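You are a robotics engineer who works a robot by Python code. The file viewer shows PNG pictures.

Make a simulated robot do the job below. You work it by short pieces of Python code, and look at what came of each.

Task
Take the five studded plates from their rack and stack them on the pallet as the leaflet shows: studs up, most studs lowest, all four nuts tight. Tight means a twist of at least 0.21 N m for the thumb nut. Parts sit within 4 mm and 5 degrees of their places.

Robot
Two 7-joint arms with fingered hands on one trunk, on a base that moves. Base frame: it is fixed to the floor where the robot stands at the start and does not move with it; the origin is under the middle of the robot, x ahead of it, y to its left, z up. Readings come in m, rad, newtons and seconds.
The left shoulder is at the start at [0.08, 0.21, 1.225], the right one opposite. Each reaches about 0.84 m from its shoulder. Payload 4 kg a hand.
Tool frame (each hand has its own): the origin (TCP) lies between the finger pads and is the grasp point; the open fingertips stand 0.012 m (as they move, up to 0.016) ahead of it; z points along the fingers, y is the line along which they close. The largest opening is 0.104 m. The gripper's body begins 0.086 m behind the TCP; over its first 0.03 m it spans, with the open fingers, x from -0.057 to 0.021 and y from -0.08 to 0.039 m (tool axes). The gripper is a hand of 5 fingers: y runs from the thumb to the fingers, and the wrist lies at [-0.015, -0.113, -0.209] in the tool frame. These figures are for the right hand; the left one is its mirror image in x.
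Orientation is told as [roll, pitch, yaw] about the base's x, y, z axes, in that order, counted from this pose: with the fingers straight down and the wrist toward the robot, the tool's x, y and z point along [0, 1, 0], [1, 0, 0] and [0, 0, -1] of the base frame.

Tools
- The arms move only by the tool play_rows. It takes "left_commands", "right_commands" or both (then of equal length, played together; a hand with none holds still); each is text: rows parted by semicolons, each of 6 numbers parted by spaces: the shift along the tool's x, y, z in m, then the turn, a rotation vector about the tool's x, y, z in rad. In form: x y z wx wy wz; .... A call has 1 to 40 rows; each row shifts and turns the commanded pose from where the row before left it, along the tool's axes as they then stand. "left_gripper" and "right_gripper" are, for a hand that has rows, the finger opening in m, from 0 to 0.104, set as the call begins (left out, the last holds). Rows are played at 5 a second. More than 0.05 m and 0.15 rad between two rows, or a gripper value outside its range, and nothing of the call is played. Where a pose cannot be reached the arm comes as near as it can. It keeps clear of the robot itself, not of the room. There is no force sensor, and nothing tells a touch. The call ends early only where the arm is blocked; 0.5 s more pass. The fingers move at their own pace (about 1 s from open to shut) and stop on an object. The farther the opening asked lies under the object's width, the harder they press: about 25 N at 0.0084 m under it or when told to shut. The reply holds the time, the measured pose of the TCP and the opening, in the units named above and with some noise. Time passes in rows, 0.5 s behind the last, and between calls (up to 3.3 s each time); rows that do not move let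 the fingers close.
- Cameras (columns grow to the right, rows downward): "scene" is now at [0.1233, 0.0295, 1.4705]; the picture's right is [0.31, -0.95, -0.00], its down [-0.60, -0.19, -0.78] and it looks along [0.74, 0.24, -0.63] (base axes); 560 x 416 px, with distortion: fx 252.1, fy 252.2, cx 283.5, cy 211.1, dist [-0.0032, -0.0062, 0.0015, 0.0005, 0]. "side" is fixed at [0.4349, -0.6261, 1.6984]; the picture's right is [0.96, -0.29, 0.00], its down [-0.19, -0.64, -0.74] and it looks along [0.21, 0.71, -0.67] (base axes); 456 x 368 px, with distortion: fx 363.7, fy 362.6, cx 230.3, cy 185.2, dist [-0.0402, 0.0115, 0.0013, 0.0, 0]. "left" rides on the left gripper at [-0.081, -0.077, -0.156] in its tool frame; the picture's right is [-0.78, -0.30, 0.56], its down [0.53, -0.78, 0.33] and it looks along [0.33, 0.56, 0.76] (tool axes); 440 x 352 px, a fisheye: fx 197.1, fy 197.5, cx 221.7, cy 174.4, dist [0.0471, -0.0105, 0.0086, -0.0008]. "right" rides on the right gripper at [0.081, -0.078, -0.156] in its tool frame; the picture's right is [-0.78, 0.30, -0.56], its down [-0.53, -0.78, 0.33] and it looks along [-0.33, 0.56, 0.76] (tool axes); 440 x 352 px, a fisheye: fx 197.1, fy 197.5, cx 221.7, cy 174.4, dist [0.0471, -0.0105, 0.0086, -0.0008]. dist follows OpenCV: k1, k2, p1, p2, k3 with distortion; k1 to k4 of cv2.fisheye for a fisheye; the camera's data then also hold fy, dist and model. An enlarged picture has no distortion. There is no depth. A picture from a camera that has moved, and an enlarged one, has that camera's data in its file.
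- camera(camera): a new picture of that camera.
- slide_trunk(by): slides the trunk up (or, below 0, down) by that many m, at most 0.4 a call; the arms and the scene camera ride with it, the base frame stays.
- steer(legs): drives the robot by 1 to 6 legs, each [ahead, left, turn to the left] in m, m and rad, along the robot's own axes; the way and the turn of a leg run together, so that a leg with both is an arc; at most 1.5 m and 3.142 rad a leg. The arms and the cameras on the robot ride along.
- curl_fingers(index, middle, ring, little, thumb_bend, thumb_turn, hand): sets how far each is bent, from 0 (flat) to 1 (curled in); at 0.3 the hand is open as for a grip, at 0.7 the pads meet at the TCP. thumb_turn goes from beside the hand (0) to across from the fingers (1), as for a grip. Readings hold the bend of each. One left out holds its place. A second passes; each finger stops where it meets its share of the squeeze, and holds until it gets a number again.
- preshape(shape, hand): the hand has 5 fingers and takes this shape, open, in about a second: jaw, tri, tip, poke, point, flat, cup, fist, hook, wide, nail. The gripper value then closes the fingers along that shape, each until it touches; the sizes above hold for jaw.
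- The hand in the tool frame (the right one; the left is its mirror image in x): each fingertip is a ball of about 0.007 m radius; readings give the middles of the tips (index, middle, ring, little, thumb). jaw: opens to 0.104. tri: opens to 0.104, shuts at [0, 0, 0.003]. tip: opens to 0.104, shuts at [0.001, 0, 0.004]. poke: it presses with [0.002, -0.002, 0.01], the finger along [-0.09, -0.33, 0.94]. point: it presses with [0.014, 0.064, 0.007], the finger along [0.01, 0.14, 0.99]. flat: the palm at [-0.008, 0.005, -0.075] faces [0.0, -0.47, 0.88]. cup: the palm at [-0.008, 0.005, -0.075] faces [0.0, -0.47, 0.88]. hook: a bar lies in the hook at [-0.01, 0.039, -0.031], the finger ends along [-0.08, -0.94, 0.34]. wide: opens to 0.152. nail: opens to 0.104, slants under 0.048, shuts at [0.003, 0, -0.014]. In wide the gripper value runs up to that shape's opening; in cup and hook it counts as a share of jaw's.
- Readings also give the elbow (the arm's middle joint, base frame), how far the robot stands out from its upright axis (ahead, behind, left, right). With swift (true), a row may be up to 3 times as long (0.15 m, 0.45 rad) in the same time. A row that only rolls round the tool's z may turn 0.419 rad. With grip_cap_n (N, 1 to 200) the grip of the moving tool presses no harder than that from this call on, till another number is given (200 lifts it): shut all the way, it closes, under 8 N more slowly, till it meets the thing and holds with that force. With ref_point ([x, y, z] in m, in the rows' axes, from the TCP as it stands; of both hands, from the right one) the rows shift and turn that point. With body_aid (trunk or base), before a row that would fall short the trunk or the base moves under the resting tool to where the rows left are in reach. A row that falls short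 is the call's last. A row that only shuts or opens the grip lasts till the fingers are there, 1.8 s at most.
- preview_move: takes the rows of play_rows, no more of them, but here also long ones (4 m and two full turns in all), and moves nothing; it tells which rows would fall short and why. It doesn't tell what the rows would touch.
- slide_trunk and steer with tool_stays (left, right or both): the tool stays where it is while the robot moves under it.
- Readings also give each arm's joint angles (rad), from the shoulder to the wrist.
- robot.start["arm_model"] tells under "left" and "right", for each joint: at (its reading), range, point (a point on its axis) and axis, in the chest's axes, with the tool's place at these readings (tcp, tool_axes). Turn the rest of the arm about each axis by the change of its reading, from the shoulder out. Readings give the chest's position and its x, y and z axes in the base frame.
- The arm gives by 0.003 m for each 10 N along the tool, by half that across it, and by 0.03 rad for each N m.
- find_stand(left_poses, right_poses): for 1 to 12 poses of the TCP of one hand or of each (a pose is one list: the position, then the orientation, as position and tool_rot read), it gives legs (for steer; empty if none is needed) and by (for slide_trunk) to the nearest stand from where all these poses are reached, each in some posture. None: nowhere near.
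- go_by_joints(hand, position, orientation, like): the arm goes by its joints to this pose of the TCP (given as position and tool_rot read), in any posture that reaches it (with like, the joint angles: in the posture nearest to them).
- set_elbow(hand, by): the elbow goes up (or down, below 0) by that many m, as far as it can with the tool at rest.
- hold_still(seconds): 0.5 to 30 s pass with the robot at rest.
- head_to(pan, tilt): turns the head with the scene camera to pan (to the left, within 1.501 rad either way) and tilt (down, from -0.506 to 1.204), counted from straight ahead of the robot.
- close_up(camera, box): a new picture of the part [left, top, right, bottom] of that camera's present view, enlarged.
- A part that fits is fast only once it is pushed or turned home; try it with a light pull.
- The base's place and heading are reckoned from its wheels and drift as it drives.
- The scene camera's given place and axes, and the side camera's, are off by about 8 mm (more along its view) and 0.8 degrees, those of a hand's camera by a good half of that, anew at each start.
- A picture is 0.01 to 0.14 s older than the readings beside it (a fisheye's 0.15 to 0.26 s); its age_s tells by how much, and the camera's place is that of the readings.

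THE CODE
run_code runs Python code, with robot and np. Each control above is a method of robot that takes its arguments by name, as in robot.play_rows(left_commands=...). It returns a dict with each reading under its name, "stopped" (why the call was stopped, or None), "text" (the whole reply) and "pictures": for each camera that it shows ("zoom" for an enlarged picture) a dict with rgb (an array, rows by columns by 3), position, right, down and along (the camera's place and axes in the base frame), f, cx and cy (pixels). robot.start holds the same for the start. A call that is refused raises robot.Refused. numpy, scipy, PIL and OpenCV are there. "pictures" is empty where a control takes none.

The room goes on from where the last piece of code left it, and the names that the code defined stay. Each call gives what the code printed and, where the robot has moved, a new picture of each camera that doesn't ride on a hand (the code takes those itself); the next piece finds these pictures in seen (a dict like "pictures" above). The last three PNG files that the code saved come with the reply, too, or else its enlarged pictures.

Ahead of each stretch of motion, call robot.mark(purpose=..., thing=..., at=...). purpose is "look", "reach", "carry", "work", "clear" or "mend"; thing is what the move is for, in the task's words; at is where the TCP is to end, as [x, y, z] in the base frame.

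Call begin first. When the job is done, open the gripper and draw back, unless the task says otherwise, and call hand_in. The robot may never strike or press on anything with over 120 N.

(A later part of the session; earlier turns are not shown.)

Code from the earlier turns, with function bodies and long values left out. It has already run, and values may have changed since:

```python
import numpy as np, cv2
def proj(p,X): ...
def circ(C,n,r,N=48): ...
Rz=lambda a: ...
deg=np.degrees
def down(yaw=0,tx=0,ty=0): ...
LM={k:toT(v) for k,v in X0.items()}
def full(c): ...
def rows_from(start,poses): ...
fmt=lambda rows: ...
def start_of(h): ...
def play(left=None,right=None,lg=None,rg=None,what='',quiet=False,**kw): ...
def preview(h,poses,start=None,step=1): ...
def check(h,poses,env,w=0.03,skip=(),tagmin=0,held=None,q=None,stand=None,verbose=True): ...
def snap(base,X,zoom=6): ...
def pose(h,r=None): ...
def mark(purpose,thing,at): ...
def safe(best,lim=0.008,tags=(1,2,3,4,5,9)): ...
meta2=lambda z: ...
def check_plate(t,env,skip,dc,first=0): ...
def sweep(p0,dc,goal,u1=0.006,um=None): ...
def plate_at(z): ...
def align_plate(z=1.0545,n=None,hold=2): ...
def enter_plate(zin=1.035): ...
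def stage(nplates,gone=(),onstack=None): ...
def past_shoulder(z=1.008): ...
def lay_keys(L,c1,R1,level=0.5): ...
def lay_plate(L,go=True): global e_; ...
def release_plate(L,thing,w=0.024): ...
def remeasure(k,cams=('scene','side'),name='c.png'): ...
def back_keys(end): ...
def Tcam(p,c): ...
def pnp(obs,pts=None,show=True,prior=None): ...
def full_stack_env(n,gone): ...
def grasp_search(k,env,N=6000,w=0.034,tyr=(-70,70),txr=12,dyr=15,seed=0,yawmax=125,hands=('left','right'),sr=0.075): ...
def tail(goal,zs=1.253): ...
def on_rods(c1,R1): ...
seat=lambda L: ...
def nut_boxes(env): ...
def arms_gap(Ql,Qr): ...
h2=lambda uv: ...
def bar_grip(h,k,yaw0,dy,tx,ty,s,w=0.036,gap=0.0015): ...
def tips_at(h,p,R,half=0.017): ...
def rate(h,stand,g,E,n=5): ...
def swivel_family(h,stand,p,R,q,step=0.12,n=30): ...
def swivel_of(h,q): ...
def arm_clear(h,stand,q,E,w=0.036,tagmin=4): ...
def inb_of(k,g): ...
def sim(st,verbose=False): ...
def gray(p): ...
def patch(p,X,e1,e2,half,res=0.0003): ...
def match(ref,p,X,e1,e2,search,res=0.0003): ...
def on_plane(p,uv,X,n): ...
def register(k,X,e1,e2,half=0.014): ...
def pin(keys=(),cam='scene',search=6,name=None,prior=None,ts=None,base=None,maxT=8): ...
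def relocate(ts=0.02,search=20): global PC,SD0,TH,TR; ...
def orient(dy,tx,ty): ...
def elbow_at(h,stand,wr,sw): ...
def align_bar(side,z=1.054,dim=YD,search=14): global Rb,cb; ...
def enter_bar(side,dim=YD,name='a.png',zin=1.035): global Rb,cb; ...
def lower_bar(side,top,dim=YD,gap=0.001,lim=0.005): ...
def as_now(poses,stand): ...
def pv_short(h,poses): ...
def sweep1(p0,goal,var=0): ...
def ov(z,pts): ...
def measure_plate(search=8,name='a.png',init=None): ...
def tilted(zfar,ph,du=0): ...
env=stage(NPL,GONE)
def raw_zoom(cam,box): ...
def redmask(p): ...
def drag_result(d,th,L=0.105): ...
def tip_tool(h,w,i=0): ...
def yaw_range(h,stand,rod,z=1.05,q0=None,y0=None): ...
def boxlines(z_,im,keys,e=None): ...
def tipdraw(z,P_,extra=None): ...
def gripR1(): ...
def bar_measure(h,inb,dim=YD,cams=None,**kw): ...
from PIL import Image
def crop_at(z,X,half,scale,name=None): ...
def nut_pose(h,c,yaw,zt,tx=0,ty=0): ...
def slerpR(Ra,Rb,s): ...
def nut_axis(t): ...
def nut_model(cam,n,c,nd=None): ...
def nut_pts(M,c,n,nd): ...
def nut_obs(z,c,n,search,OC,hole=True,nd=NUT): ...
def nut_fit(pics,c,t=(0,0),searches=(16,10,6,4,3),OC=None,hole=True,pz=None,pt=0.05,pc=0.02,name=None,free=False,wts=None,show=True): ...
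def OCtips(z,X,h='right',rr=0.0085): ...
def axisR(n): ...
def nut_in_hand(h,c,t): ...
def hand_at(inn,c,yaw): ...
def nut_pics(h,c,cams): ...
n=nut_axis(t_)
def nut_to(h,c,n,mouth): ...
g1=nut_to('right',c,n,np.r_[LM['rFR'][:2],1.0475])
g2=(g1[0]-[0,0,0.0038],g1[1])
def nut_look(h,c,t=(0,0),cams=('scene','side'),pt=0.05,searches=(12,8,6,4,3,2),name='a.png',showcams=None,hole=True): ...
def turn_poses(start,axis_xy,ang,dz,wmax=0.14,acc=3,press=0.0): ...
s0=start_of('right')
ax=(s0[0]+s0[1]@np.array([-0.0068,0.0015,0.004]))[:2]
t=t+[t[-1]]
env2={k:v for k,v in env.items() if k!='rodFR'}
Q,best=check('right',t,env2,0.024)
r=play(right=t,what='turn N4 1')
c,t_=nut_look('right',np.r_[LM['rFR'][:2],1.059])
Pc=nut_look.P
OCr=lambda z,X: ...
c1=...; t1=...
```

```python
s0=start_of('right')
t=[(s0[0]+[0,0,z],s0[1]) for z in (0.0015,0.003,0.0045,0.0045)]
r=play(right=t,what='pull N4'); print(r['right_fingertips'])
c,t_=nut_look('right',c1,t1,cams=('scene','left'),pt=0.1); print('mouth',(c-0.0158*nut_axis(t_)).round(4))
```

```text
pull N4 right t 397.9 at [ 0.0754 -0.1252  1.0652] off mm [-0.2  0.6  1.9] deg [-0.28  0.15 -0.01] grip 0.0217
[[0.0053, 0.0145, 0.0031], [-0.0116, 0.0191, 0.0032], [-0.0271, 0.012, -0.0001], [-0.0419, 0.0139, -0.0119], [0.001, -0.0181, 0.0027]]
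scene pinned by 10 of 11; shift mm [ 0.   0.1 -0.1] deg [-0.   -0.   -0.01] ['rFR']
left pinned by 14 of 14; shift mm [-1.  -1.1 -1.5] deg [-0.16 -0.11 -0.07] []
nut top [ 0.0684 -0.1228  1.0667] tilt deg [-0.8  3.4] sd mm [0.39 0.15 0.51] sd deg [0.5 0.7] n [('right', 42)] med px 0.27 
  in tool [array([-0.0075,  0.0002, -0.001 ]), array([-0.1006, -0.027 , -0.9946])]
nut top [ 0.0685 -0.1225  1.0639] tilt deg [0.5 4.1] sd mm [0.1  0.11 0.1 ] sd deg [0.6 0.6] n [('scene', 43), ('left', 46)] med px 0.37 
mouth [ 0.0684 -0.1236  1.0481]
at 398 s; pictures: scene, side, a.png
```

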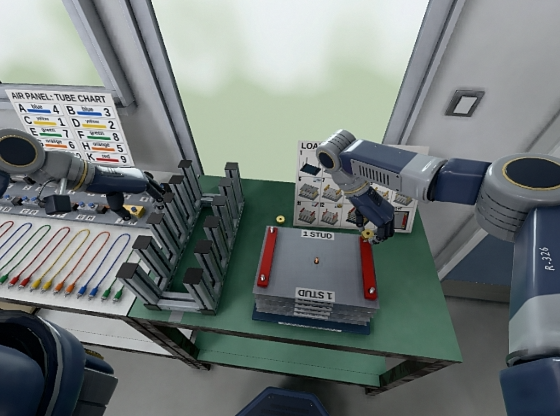

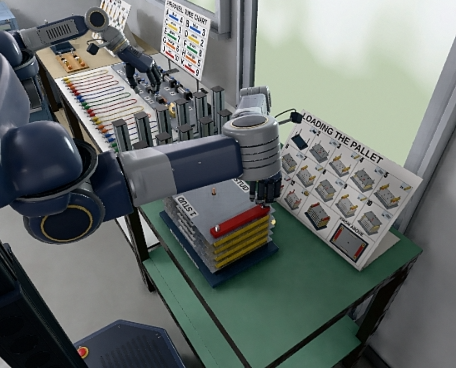

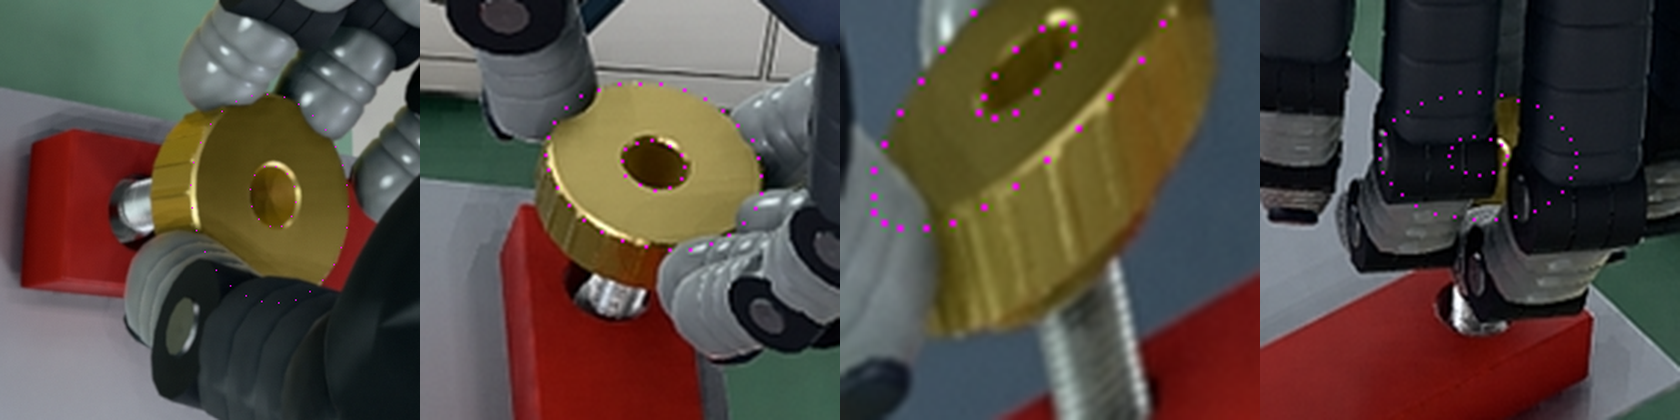

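```python
s0=start_of('right'); tt=np.radians([-0.1,3.8]); n=nut_axis(tt)
INN=(np.array([-0.0074,0.0005,0.0]),pose('right')[1].T@n); print(INN)
g=hand_at(INN,np.r_[LM['rFR'][:2],1.0668],np.radians(100))
def spin_between(a,b,ang,off,wmax=0.14,acc=3,lift=0.0):
    """from pose a to pose b by a turn of about ang round the upright; the tool point off goes straight"""
    n=len(turn_poses(a,(0,0),ang,0,wmax,acc)); w=np.minimum(np.minimum((np.arange(n)+0.75)/acc,(n-np.arange(n)-0.25)/acc),1); s=np.cumsum(w)/w.sum()
    Rb=Rz(-ang)@b[1]; ca=a[0]+a[1]@off; cb=b[0]+b[1]@off; out=[]
    for x in s:
        R=Rz(ang*x)@slerpR(a[1],Rb,x); out.append((ca+(cb-ca)*x+[0,0,lift*min(1,8*x,5*(1-x))]-R@off,R))
    return out
def yaw_of(R): 
    return np.arctan2(R[1,1]-R[0,0],R[0,1]+R[1,0])
y0=yaw_of(s0[1]); print(deg(y0),deg(yaw_of(g[1])))
t=spin_between(s0,g,np.radians(100)-y0,INN[0],lift=0.004); t=t+[t[-1]]*2
Q,best=check('right',t,env2,0.024); safe(best,0.008); print(len(t),preview('right',t)['text'][:60])
mark('mend','thumb nut',g[0])
r=play(right=t,what='wind back N4'); print(r['right_fingertips'],r['right_joint angles'])
c,t_=nut_look('right',np.r_[LM['rFR'][:2],1.066]); print('mouth',(c-0.0158*nut_axis(t_)).round(4))
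```

```text
(array([-0.0074,  0.0005,  0.    ]), array([-0.09195144, -0.03668564, -0.99508748]))
-109.89019042598514 100.0
right 31 rows; ik err 0.0000 at 0; joint margin 0.06 at 0; self 0.249; {0: (0.021, 'redR', 0), 1: (0.059, 'redR', 28), 2: (0.135, 'redR', 0), 3: (0.164, 'rodNR', 21), 4: (0.179, 'rodNR', 14), 5: (0.26, 'rodNR', 0)}
31 every row is in reach
right fingertips at the last pose, as 
wind back N4 right t 404.3 at [ 0.0631 -0.1248  1.0662] off mm [1.1 1.9 0.1] deg [0.02 0.13 0.1 ] grip 0.0208
[[0.0053, 0.0145, 0.0031], [-0.0109, 0.0192, 0.0045], [-0.0271, 0.012, -0.0001], [-0.0419, 0.0139, -0.0119], [0.001, -0.0181, 0.0027]] [0.782, 1.464, -1.648, 1.34, 2.053, -1.201, -1.354]
scene pinned by 13 of 13; shift mm [-0.   0.1  0. ] deg [-0.01 -0.   -0.01] []
left pinned by 14 of 14; shift mm [-1.3 -1.4 -1.4] deg [-0.13 -0.12 -0.08] []
nut top [ 0.0719 -0.1229  1.0663] tilt deg [-1.2  1.5] sd mm [0.29 0.28 0.53] sd deg [0.6 0.7] n [('right', 36)] med px 0.23 
  in tool [array([-0.0089,  0.0003,  0.0007]), array([-0.0735, -0.0072, -0.9973])]
nut top [ 0.0685 -0.123   1.0674] tilt deg [-0.   1.2] sd mm [0.25 0.12 0.31] sd deg [0.8 1.1] n [('scene', 38), ('side', 4)] med px 0.20 
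mouth [ 0.0685 -0.1233  1.0516]
at 404 s; pictures: scene, side, a.png
```

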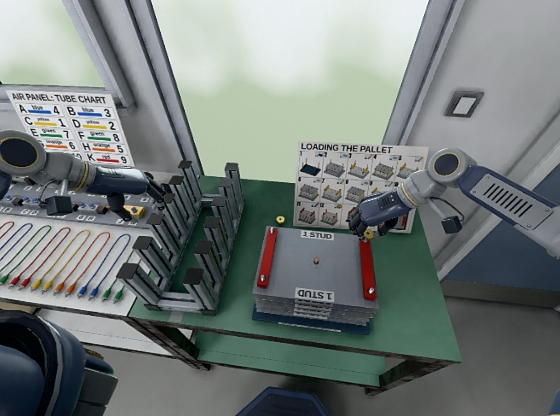

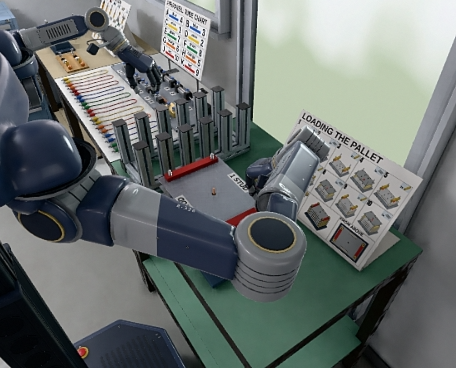

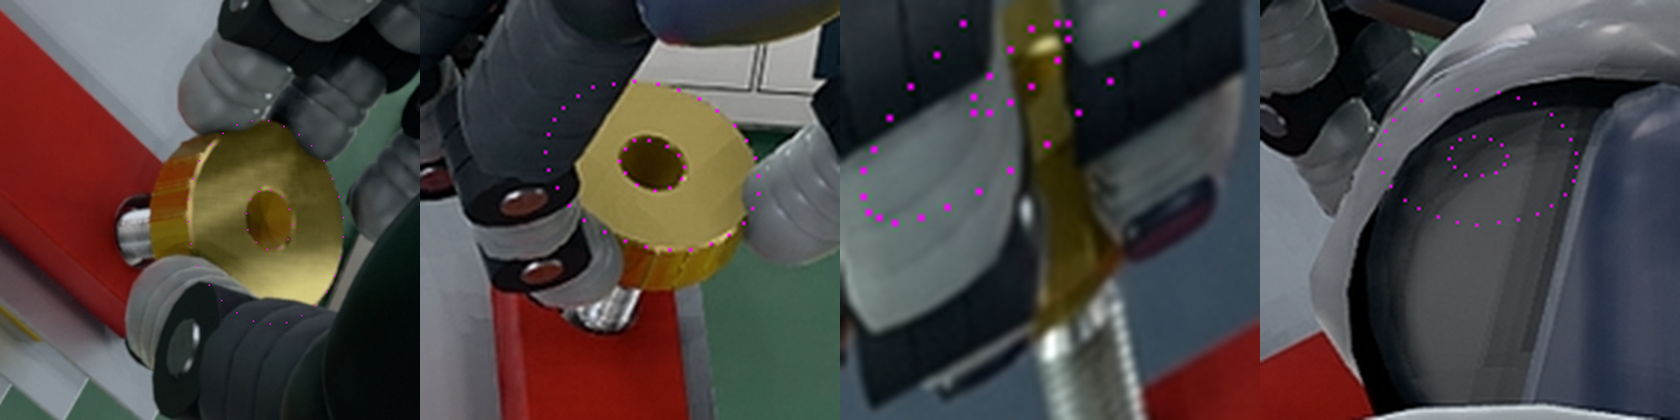

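```python
SL=SLB=['N2','rNR','rNL','rFL']
br=pin(['N1','N2','rFL','rNL','rNR'],'right',10); print(pin.res)
zr=snap(br,c-[0,0,0.005],5)
c,t_=nut_fit([zr],c,t_,searches=(20,12,8,6,4,3),pt=0.1,OC=OCr)
c,t_=nut_fit([zr,nut_look.P[1]],c,t_,searches=(8,6,4,3),pt=0.1,OC=OCr,name='a.png',wts=(0.5,1)); print('mouth',(c-0.0158*nut_axis(t_)).round(4))
im=zr['rgb'].copy()
for zz in (0,0.0151):
    for uv in proj(zr,circ(LM['rFR']-[0,0,zz],[0,0,1],0.004,24)): cv2.circle(im,tuple(np.round(uv).astype(int)),0,(0,255,255),-1)
crop_at(dict(zr,rgb=im),c-[0,0,0.02],105,8,'b.png')
Image.fromarray(br['rgb']).resize((880,704),Image.LANCZOS).save('c.png')
```

```text
right pinned by 7 of 7; shift mm [-2.1 -1.5 -0.8] deg [-0.03 -0.1   0.05] []
{'T9': np.float64(0.3), 'T11': np.float64(0.6), 'Td2': np.float64(0.3), 'Td3': np.float64(0.2), 'rFL': np.float64(0.5), 'rNL': np.float64(0.6), 'rNR': np.float64(0.2)}
nut top [ 0.07   -0.1245  1.0658] tilt deg [-1.7  1.7] sd mm [0.27 0.27 0.5 ] sd deg [0.6 0.6] n [('right', 38)] med px 0.24 
nut top [ 0.0706 -0.124   1.0647] tilt deg [-1.3  0.7] sd mm [0.12 0.09 0.16] sd deg [0.6 0.8] n [('right', 38), ('scene', 38)] med px 0.20 
mouth [ 0.0709 -0.1242  1.0489]
at 404 s; pictures: a.png, b.png, c.png
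```

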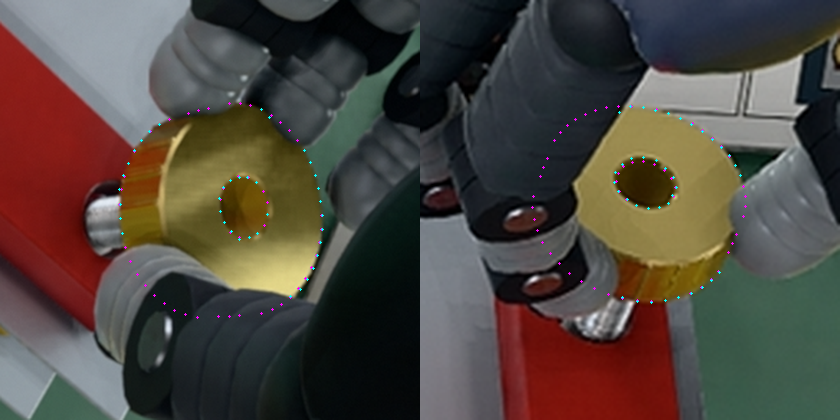

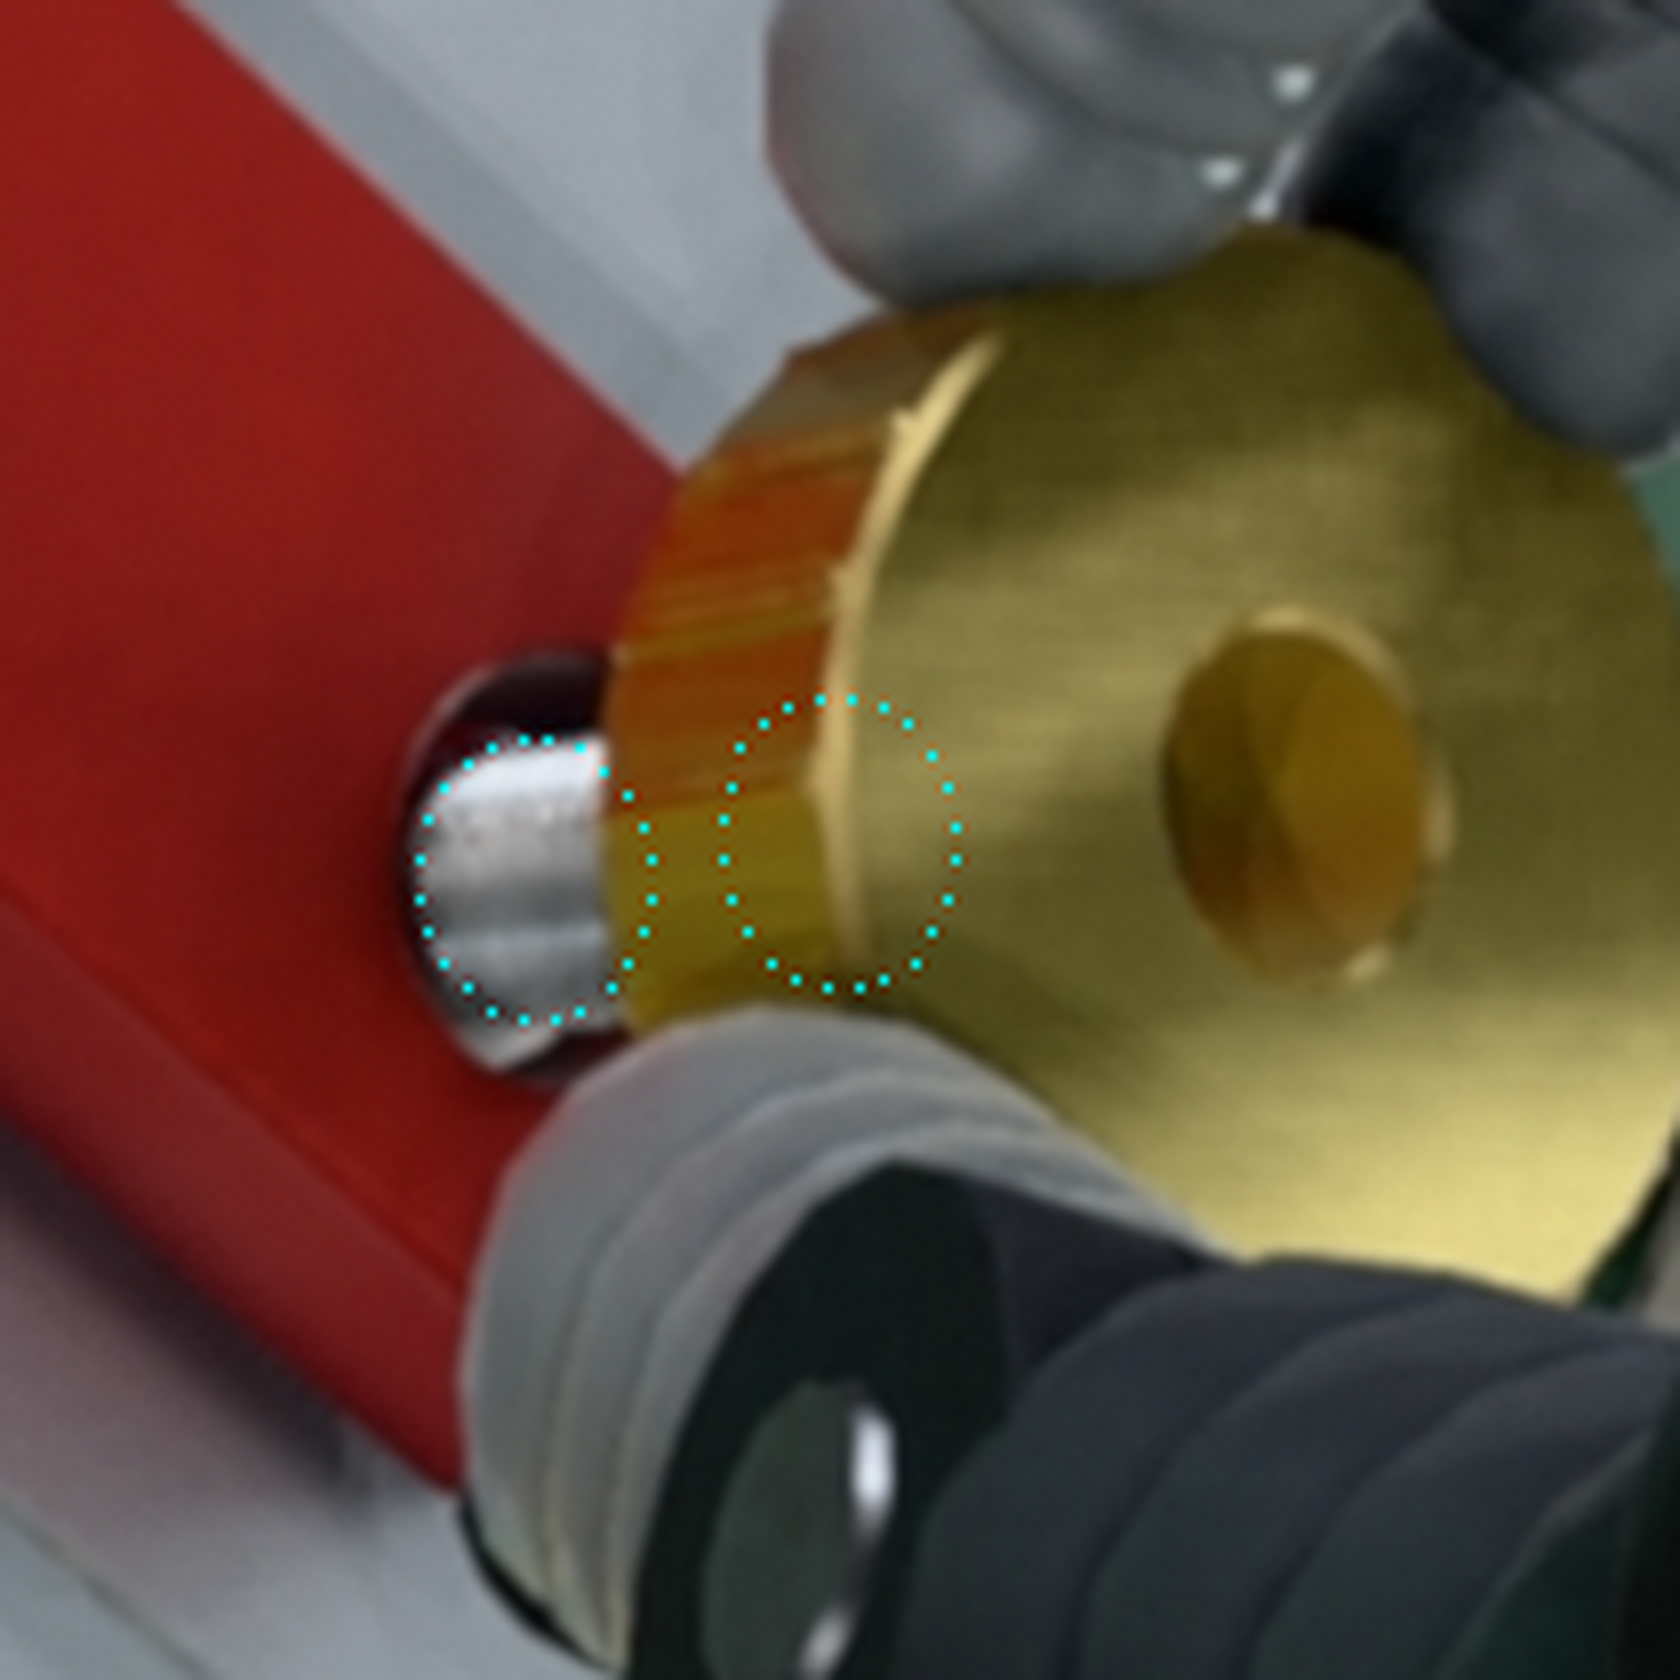

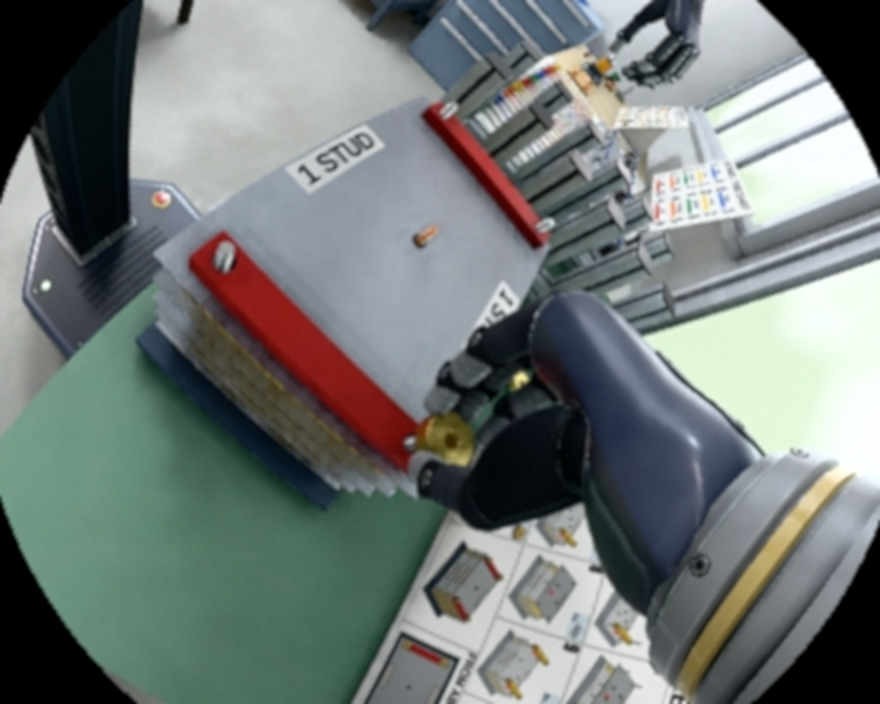

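```python
c=np.array([0.0704,-0.1241,1.065]); n=nut_axis(np.radians([-1.3,1.0]))
g1=nut_to('right',c,n,np.r_[LM['rFR'][:2],1.0482]); s0=start_of('right')
t=[((s0[0]+g1[0])/2,slerpR(s0[1],g1[1],0.5)),g1]+[(g1[0]-[0,0,z],g1[1]) for z in (0.001,0.0028,0.0046,0.0064,0.0078,0.0085,0.0085)]
mark('work','thumb nut',t[-1][0])
r=play(right=t,what='press nut on'); print(r['right_fingertips'])
def hand_pin(h):
    b=pin([k for k in ['N1','N2','rFL','rNL','rNR','rFR'] if k not in COVERED],h,10,prior=None if h==ACT else (0.004,0.012)); b['good']=pin.n>=4; return b
COVERED={'rFR'}; ACT='right'
def nut_look(h,c,t=(0,0),pt=0.05,name='a.png',use=None,hole=True,first=(30,20,14,10,6,4,3)):
    o='left' if h=='right' else 'right'; c=np.array(c,float)
    bases=[hand_pin(h),pin([k for k in SLB if k not in COVERED]),hand_pin(o),full('side')]
    Pc=[snap(b,c-[0,0,0.005],5 if b['cam']==h else 6) for b in bases]; nut_look.P=Pc
    OC=lambda z,X:OCtips(z,X,h)
    ch,th=nut_fit(Pc[:1],c,t,searches=first,pt=pt*2,OC=OC,hole=hole); nut_look.hand=(ch,th)
    n=nut_axis(th); sel=[]
    for z,b in zip(Pc,bases):
        k=len(nut_obs(z,ch,n,6,OC,hole)); uv=proj(z,np.vstack([circ(ch,n,0.011,24),circ(ch,n,0.007,12)])).round().astype(int); H,Wd=z['rgb'].shape[:2]
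        px=z['rgb'][uv[:,1].clip(0,H-1),uv[:,0].clip(0,Wd-1)].astype(float); yel=((np.minimum(px[:,0],px[:,1])-px[:,2])/(px.sum(1)+30)>0.05).mean()
        if (z['cam'] in use) if use else (k>=22 and yel>0.45 and b.get('good',True)): sel.append(z)
    c,t=nut_fit(sel,ch,th,searches=(8,6,4,3,2),pt=pt,OC=OC,hole=hole,wts=[0.5 if z['cam']==h else 1 for z in sel],pc=0.004) if sel else (ch,th)
    n=nut_axis(t); W=Image.new('RGB',(420*len(Pc),420))
    for i,z in enumerate(Pc):
        im=z['rgb'].copy()
        for uv in proj(z,np.vstack([circ(c,n,0.0149,30),circ(c,n,0.0044,12)])): cv2.circle(im,tuple(np.round(uv).astype(int)),0,(255,0,255),-1)
        half=int(np.clip(0.032*z['f']/np.linalg.norm(c-z['position']),40,210))
        W.paste(crop_at(dict(z,rgb=im),c-[0,0,0.012],half,1).resize((420,420),Image.LANCZOS),(420*i,0))
    if name: W.save(name)
    p,R=start_of(h); print('MOUTH',(c-0.0158*n).round(4),'tilt',deg(t).round(1),'top in commanded tool',(R.T@(c-p)).round(4))
    return c,t
c,t_=nut_look('right',np.r_[LM['rFR'][:2],1.057])
```

```text
press nut on right t 406.2 at [ 0.0618 -0.1262  1.0566] off mm [ 0.9  1.3 -0.4] deg [-0.14  0.02  0.19] grip 0.0208
[[0.0053, 0.0145, 0.0031], [-0.0109, 0.0192, 0.0045], [-0.0271, 0.012, -0.0001], [-0.0419, 0.0139, -0.0119], [0.001, -0.0181, 0.0027]]
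right pinned by 7 of 7; shift mm [-0.  -0.1 -0.3] deg [-0.05  0.1   0.06] []
scene pinned by 16 of 16; shift mm [-0.1  0.1 -0. ] deg [-0.   -0.01 -0.01] []
left pinned by 17 of 18; shift mm [-1.2 -1.7 -2. ] deg [-0.16 -0.12 -0.04] ['N2']
nut top [ 0.0683 -0.1253  1.0587] tilt deg [-0.8  1.1] sd mm [0.25 0.28 0.49] sd deg [0.7 0.7] n [('right', 42)] med px 0.26 
nut top [ 0.0689 -0.1245  1.0571] tilt deg [-1.6 -0. ] sd mm [0.12 0.1  0.16] sd deg [0.8 0.8] n [('right', 38), ('scene', 37)] med px 0.41 
MOUTH [ 0.0693 -0.1245  1.0413] tilt [-1.6 -0. ] top in commanded tool [-0.0084  0.0016  0.0005]
at 406 s; pictures: scene, side, a.png
```

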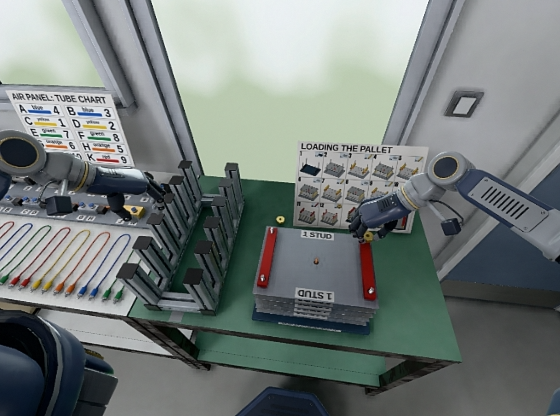

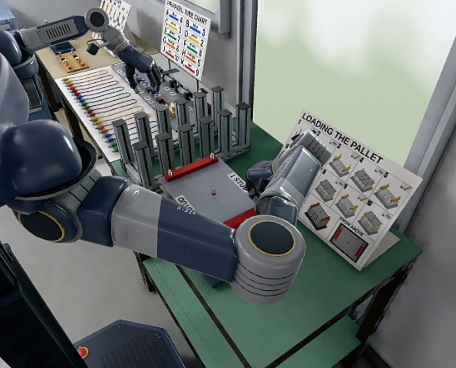

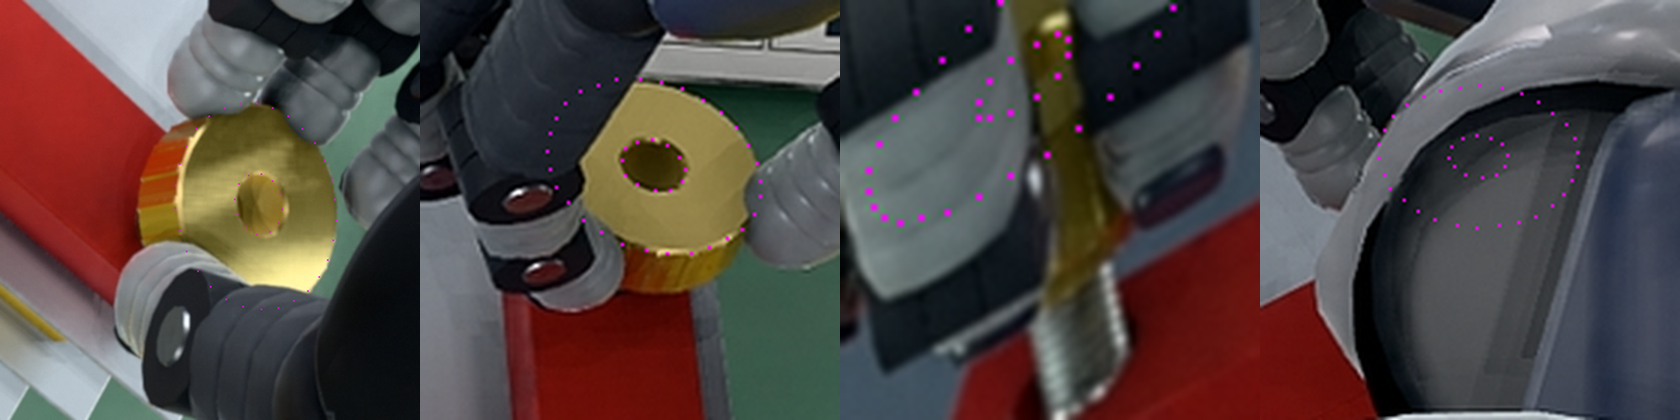

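```python
def in_cam(z,c): return np.array([z['right'],z['down'],z['along']])@(c-z['position'])
z1=nut_look.P[0]
cA,tA_=nut_fit([zr],[0.070,-0.1245,1.0658],searches=(8,6,4,3),pt=0.1,OC=None)
cB,tB_=nut_fit([z1],c,searches=(8,6,4,3),pt=0.1,OC=None)
print('camera moved',((z1['position']-zr['position'])*1000).round(1))
Mc=np.array([z1['right'],z1['down'],z1['along']])
print('nut moved in hand (world axes)',(Mc.T@(in_cam(z1,cB)-in_cam(zr,cA))*1000).round(1))
print('cmd moved', ((start_of('right')[0]+start_of('right')[1]@[0.081,-0.078,-0.156]-s0[0]-s0[1]@[0.081,-0.078,-0.156])*1000).round(1))
crop_at(nut_look.P[2],c-[0,0,0.014],45,10,'b.png')
```

```text
nut top [ 0.0702 -0.1244  1.0654] tilt deg [-2.1  1.9] sd mm [0.25 0.25 0.46] sd deg [0.5 0.6] n [('right', 48)] med px 0.26 
nut top [ 0.0683 -0.1252  1.0586] tilt deg [-0.9  1.2] sd mm [0.24 0.27 0.47] sd deg [0.6 0.7] n [('right', 49)] med px 0.37 
camera moved [ 1.7 -2.4 -6.7]
nut moved in hand (world axes) [-0.4 -0.4  0.7]
cmd moved [ 2.3 -3.5 -8.9]
at 406 s; pictures: b.png
```

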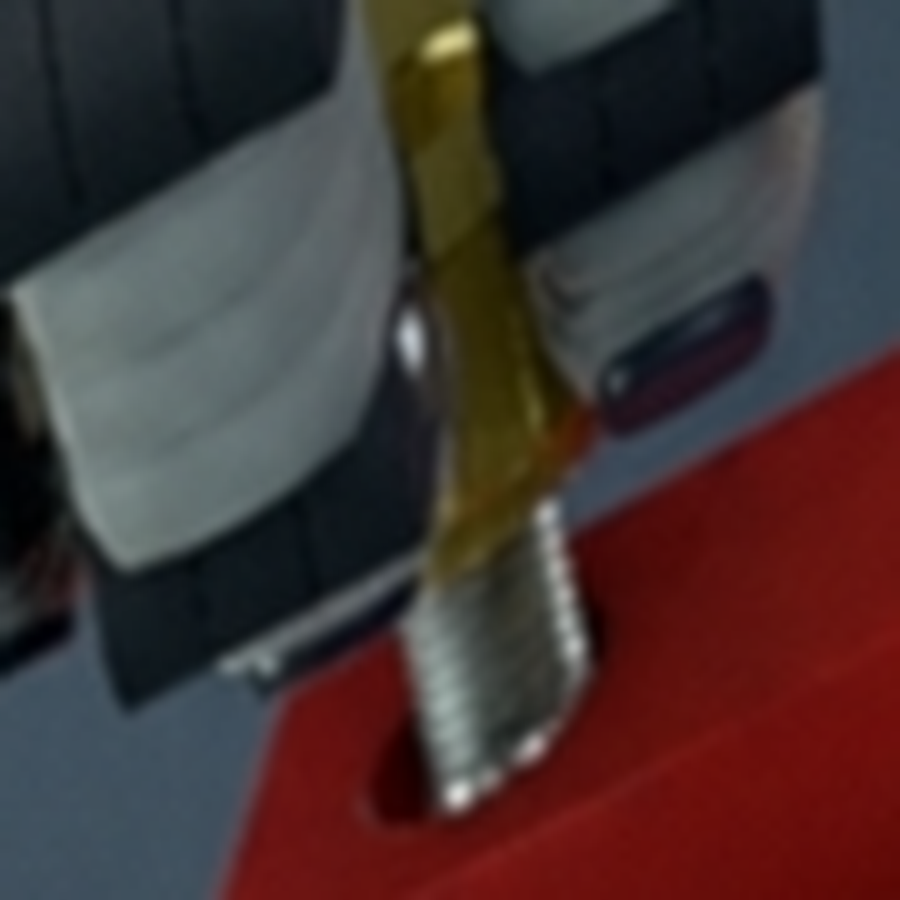

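```python
s0=start_of('right'); ax=(s0[0]+s0[1]@np.array([-0.0073,0.0006,0.005]))[:2]; print(ax)
t=turn_poses(s0,ax,-np.radians(200),0.003,press=0.001); t=t+[t[-1]]
Q,best=check('right',t,env2,0.024); safe(best,0.008); print(len(t),preview('right',t)['text'][:30])
mark('work','thumb nut',t[-1][0])
r=play(right=t,what='turn N4 2'); print(r['right_fingertips'],r['right_joint angles'])
c,t_=nut_look('right',np.r_[LM['rFR'][:2],1.056])
```

```text
[ 0.06835395 -0.12567473]
right 29 rows; ik err 0.0000 at 27; joint margin 0.03 at 26; self 0.248; {0: (0.01, 'redR', 22), 1: (0.049, 'redR', 23), 2: (0.122, 'redR', 16), 3: (0.15, 'rodNR', 6), 4: (0.166, 'rodNR', 13), 5: (0.215, 'rodNR', 21)}
29 every row is in reach
right fi
turn N4 2 right t 412.3 at [ 0.0776 -0.1258  1.0547] off mm [1.6 0.7 1.7] deg [-0.42  0.14  0.29] grip 0.0211
[[0.0053, 0.0145, 0.0031], [-0.0112, 0.0203, 0.0038], [-0.0271, 0.012, -0.0001], [-0.0419, 0.0139, -0.0119], [0.001, -0.0181, 0.0027]] [0.166, 1.618, -1.932, 1.1, 1.527, -1.861, 2.606]
right pinned by 7 of 7; shift mm [ 0.9  1.6 -1.6] deg [ 0.03  0.22 -0.05] []
scene pinned by 12 of 12; shift mm [0.  0.1 0. ] deg [-0.02  0.    0.02] []
left pinned by 18 of 18; shift mm [-1.  -1.5 -1.9] deg [-0.19 -0.11 -0.06] []
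nut top [ 0.07   -0.1246  1.0527] tilt deg [-0.4 -1.1] sd mm [0.38 0.21 0.57] sd deg [0.7 0.8] n [('right', 40)] med px 0.35 
nut top [ 0.0692 -0.1248  1.0517] tilt deg [-0.4  0.6] sd mm [0.06 0.07 0.06] sd deg [0.5 0.6] n [('right', 39), ('scene', 44), ('left', 37)] med px 0.21 
MOUTH [ 0.0693 -0.1249  1.0359] tilt [-0.4  0.6] top in commanded tool [-0.0068 -0.0005  0.0018]
at 412 s; pictures: scene, side, a.png
```

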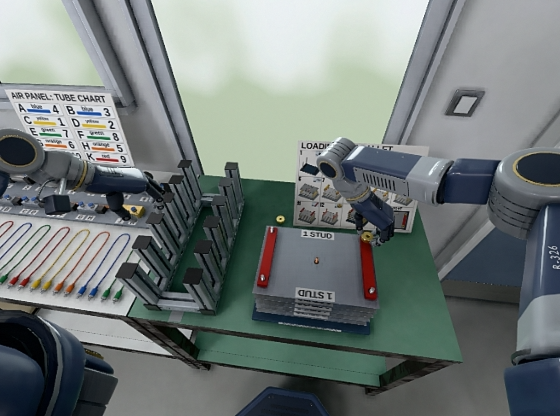

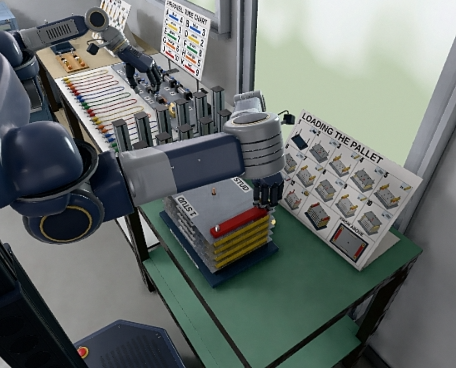

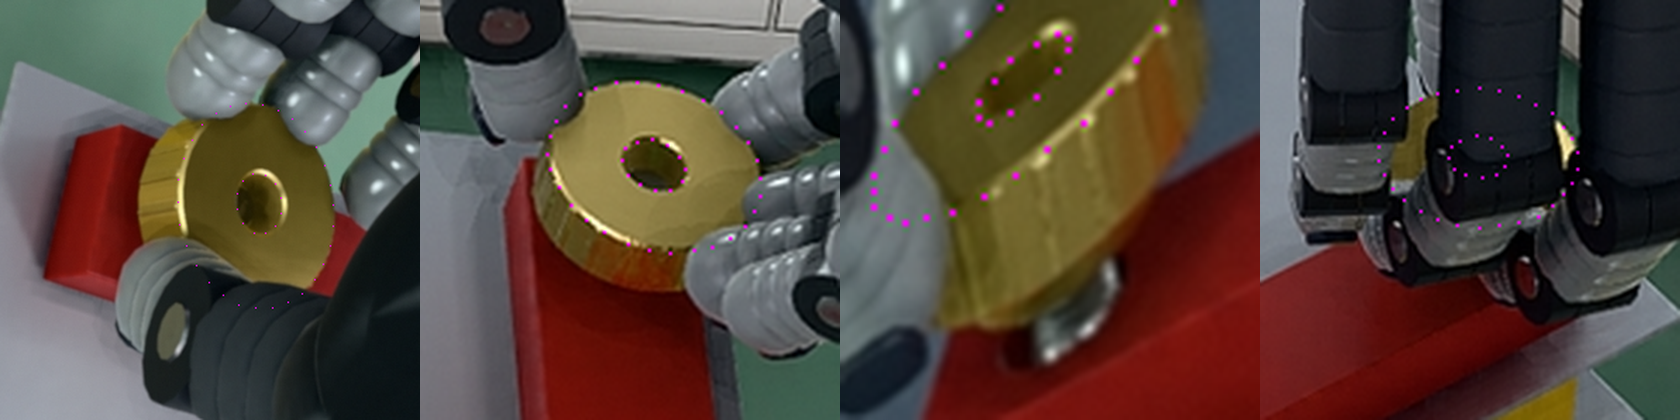

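```python
z2=nut_look.P[0]
cC,tC_=nut_fit([z2],c,searches=(8,6,4,3),pt=0.1,OC=None)
# nominal camera axes in the tool
CAMT=np.array([[-0.78,0.30,-0.56],[-0.53,-0.78,0.33],[-0.33,0.56,0.76]]); U,_,Vt=np.linalg.svd(CAMT); CAMT=U@Vt
def raw_in_tool(z,c,h='right'):
    pr=z['raw']; return None
print(z2['raw'].keys())
for zz,cc in ((zr,cA),(z1,cB),(z2,cC)):
    # put the picture's own axes back on the full frame's axes
    print(np.array([zz['right'],zz['down'],zz['along']]).round(3)[2], zz['position'].round(4), (cc-zz['position']).round(4), 'dist %.4f'%np.linalg.norm(cc-zz['position']))
print(start_of('right')[0], pose('right')[0])
W=Image.new('RGB',(1320,440))
for i,zz in enumerate((zr,z1,z2)): W.paste(Image.fromarray(zz['rgb']),(440*i,0))
W.save('a.png'); crop_at(nut_look.P[2],c-[0,0,0.012],45,10,'b.png')
```

```text
nut top [ 0.0698 -0.1247  1.0524] tilt deg [ 0.1 -1.7] sd mm [0.33 0.19 0.5 ] sd deg [0.6 0.7] n [('right', 47)] med px 0.39 
dict_keys(['position', 'right', 'down', 'along', 'f', 'cx', 'cy', 'age_s'])
[ 0.305  0.587 -0.749] [-0.0223 -0.2079  1.2178] [ 0.0924  0.0835 -0.1524] dist 0.1968
[ 0.29   0.597 -0.748] [-0.0206 -0.2102  1.2111] [ 0.0889  0.085  -0.1525] dist 0.1959
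[-0.481 -0.471 -0.739] [ 0.1838 -0.0724  1.2047] [-0.114  -0.0523 -0.1523] dist 0.1973
[ 0.07597329 -0.12648883  1.05298142] [ 0.07762177 -0.12576337  1.0547    ]
at 412 s; pictures: a.png, b.png
```

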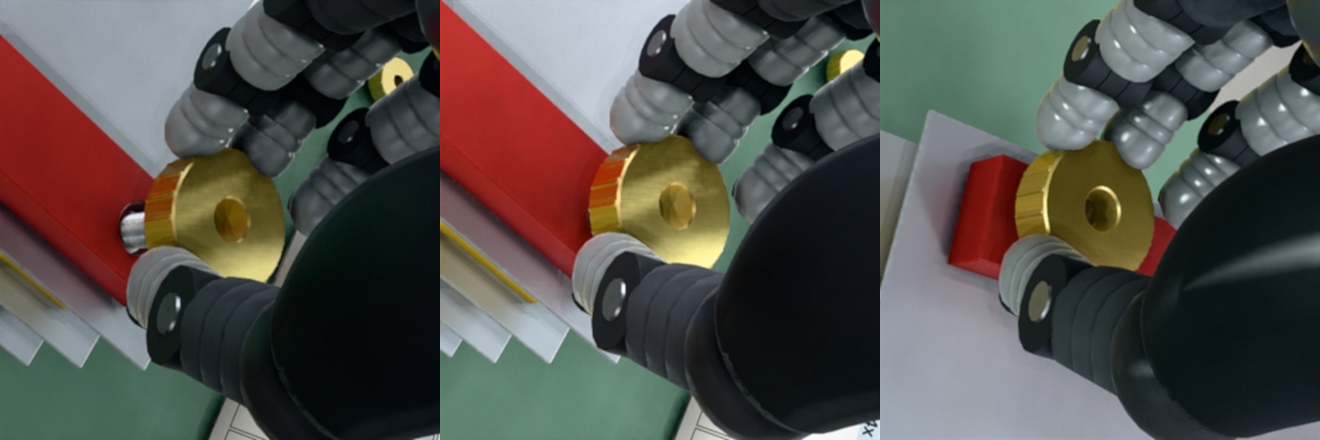

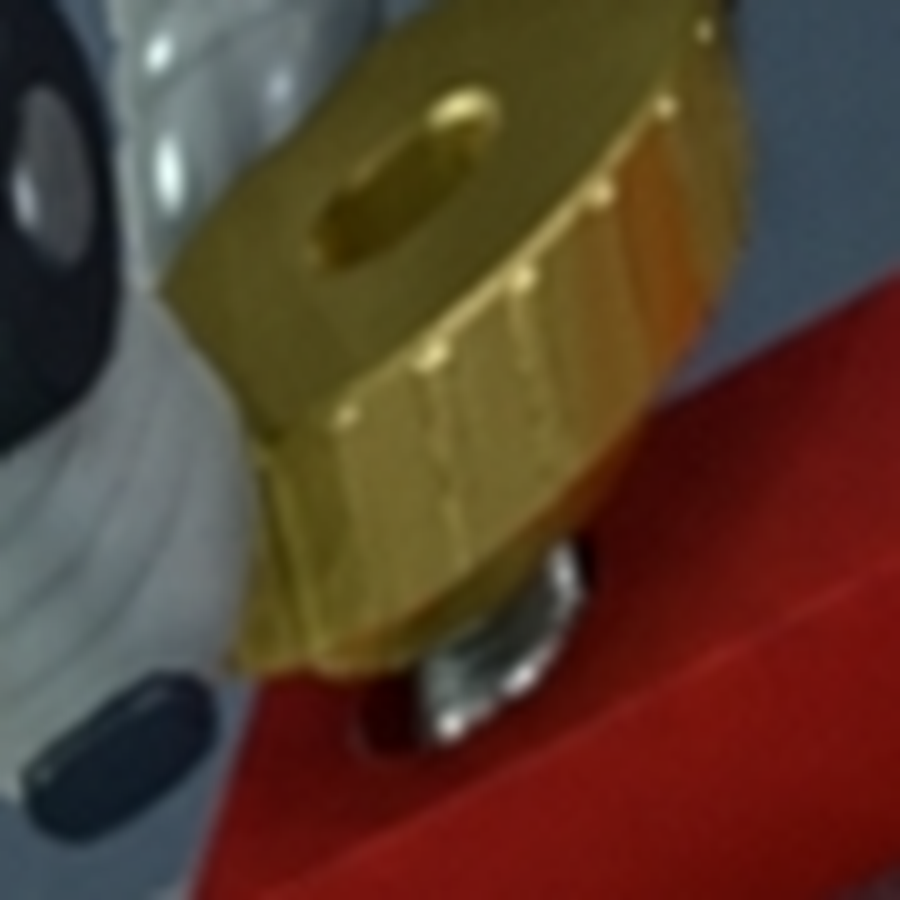

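```python
NC={'right':np.array([-0.0012,-0.0008,0.0]),'left':np.array([0.0012,-0.0008,0.0])}
def at_nut(h,rod,yaw,z,off=(0,0)):
    R=down(yaw); return np.r_[LM[rod][:2]+off,z]-R@NC[h],R
def wind_back(h,rod,yaw,z,off=(0,0),wmax=0.28,wait=1):
    s=start_of(h); y0=yaw_of(s[1]); y0+=2*np.pi*np.round((YAW[h]-y0)/(2*np.pi)); g=at_nut(h,rod,yaw,z,off); ang=yaw-y0
    first=np.array([0.02,0.06,0.11,0.135]); rest=ang-first.sum()
    n=int(np.ceil(rest/wmax+1)); w=np.minimum(np.minimum((np.arange(n)+2)/3,(n-np.arange(n))/3),1)
    while rest*w.max()/w.sum()>wmax: n+=1; w=np.minimum(np.minimum((np.arange(n)+2)/3,(n-np.arange(n))/3),1)
    t=[s]*wait; Rb=Rz(-ang)@g[1]
    for a,x in zip(np.cumsum(first),(0.2,0.5,0.8,1)): t.append((s[0]+(g[0]-s[0])*x,Rz(a)@slerpR(s[1],Rb,x)))
    for a in first.sum()+rest*np.cumsum(w)/w.sum(): t.append((g[0],Rz(a)@Rb))
    return t
YAW={'right':np.radians(-100)}
t=wind_back('right','rFR',np.radians(135),1.0525,off=(-0.0003,-0.0006),wait=2)
print(len(t)); print(fmt(rows_from(start_of('right'),t)).replace('; ','\n').replace(';','\n'))
Q,best=check('right',t,env2,0.046); safe(best,0.008); print(preview('right',t)['text'][:30])
```

```text
21
0.00000 0.00000 0.00000 0.00000 0.00000 0.00000
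0.00000 0.00000 0.00000 0.00000 0.00000 0.00000
-0.00168 0.00016 0.00022 -0.00443 0.01428 -0.01996
-0.00253 0.00019 0.00029 -0.00752 0.02122 -0.05993
-0.00254 0.00003 0.00024 -0.00748 0.02121 -0.10996
-0.00169 -0.00016 0.00012 -0.00410 0.01433 -0.13500
0.00000 0.00000 0.00000 -0.00000 0.00000 -0.18425
0.00000 0.00000 0.00000 0.00000 0.00000 -0.27638
0.00000 0.00000 0.00000 0.00000 0.00000 -0.27638
0.00000 0.00000 0.00000 0.00000 0.00000 -0.27638
0.00000 0.00000 0.00000 0.00000 0.00000 -0.27638
0.00000 0.00000 0.00000 0.00000 0.00000 -0.27638
0.00000 0.00000 0.00000 0.00000 0.00000 -0.27638
0.00000 0.00000 0.00000 0.00000 0.00000 -0.27638
0.00000 0.00000 0.00000 0.00000 0.00000 -0.27638
0.00000 0.00000 0.00000 0.00000 0.00000 -0.27638
0.00000 0.00000 0.00000 0.00000 0.00000 -0.27638
0.00000 0.00000 0.00000 0.00000 0.00000 -0.27638
0.00000 0.00000 0.00000 0.00000 0.00000 -0.27638
0.00000 0.00000 0.00000 0.00000 0.00000 -0.18425
0.00000 0.00000 0.00000 0.00000 0.00000 -0.09213
right 21 rows; ik err 0.0000 at 2; joint margin 0.15 at 0; self 0.244; {0: (0.01, 'redR', 20), 1: (0.047, 'redR', 20), 2: (0.119, 'redR', 10), 3: (0.153, 'rodNR', 13), 4: (0.161, 'rodNR', 10), 5: (0.252, 'rodNR', 20)}
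every row is in reach
right fi
at 412 s; pictures: scene, side
```

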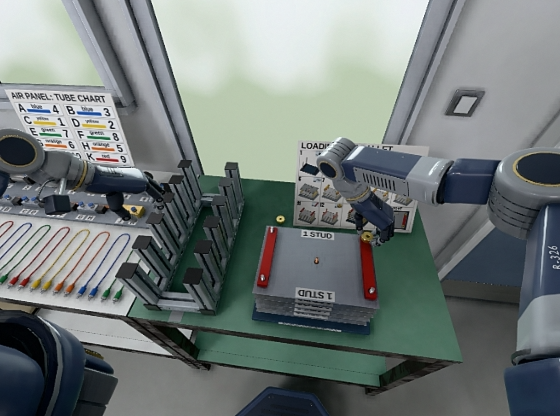

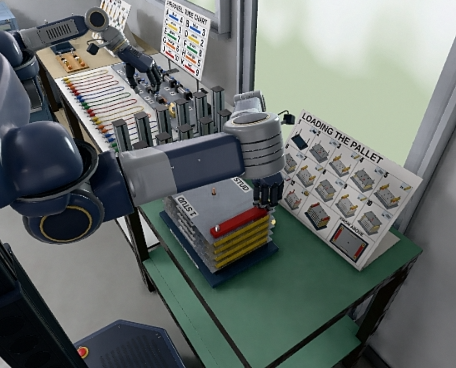

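```python
mark('work','thumb nut',t[-1][0])
r=play(right=t+[t[-1]],rg=0.046,what='wind back'); YAW['right']=np.radians(135); print(r['right_fingertips'],r['right_joint angles'])
c,t_=nut_look('right',np.r_[LM['rFR'][:2],1.051])
```

```text
wind back right t 418.2 at [ 0.0684 -0.1256  1.0519] off mm [ 0.8  0.2 -0.6] deg [0.08 0.16 0.19] grip 0.0458
[[0.0055, 0.0306, 0.0043], [-0.011, 0.0302, 0.0037], [-0.0271, 0.0309, 0.0008], [-0.042, 0.0315, -0.012], [-0.0001, -0.0305, 0.0031]] [0.461, 1.45, -1.658, 0.871, 2.135, -1.676, -1.96]
right pinned by 6 of 6; shift mm [ 0.2 -1.6 -0.3] deg [-0.08  0.11 -0.39] []
scene pinned by 15 of 15; shift mm [ 0.   0.2 -0. ] deg [-0.   -0.01 -0.01] []
left pinned by 18 of 18; shift mm [-0.9 -1.5 -1.6] deg [-0.17 -0.12 -0.04] []
nut top [ 0.0696 -0.1261  1.0532] tilt deg [0.6 1.3] sd mm [0.06 0.18 0.3 ] sd deg [0.6 0.5] n [('right', 65)] med px 0.32 
nut top [ 0.0696 -0.1261  1.0532] tilt deg [0.5 1.5] sd mm [0.1  0.32 0.51] sd deg [1.  0.9] n [('right', 64)] med px 0.18 
MOUTH [ 0.0694 -0.1265  1.0375] tilt [0.5 1.5] top in commanded tool [-0.0013 -0.0016 -0.0007]
at 418 s; pictures: scene, side, a.png
```

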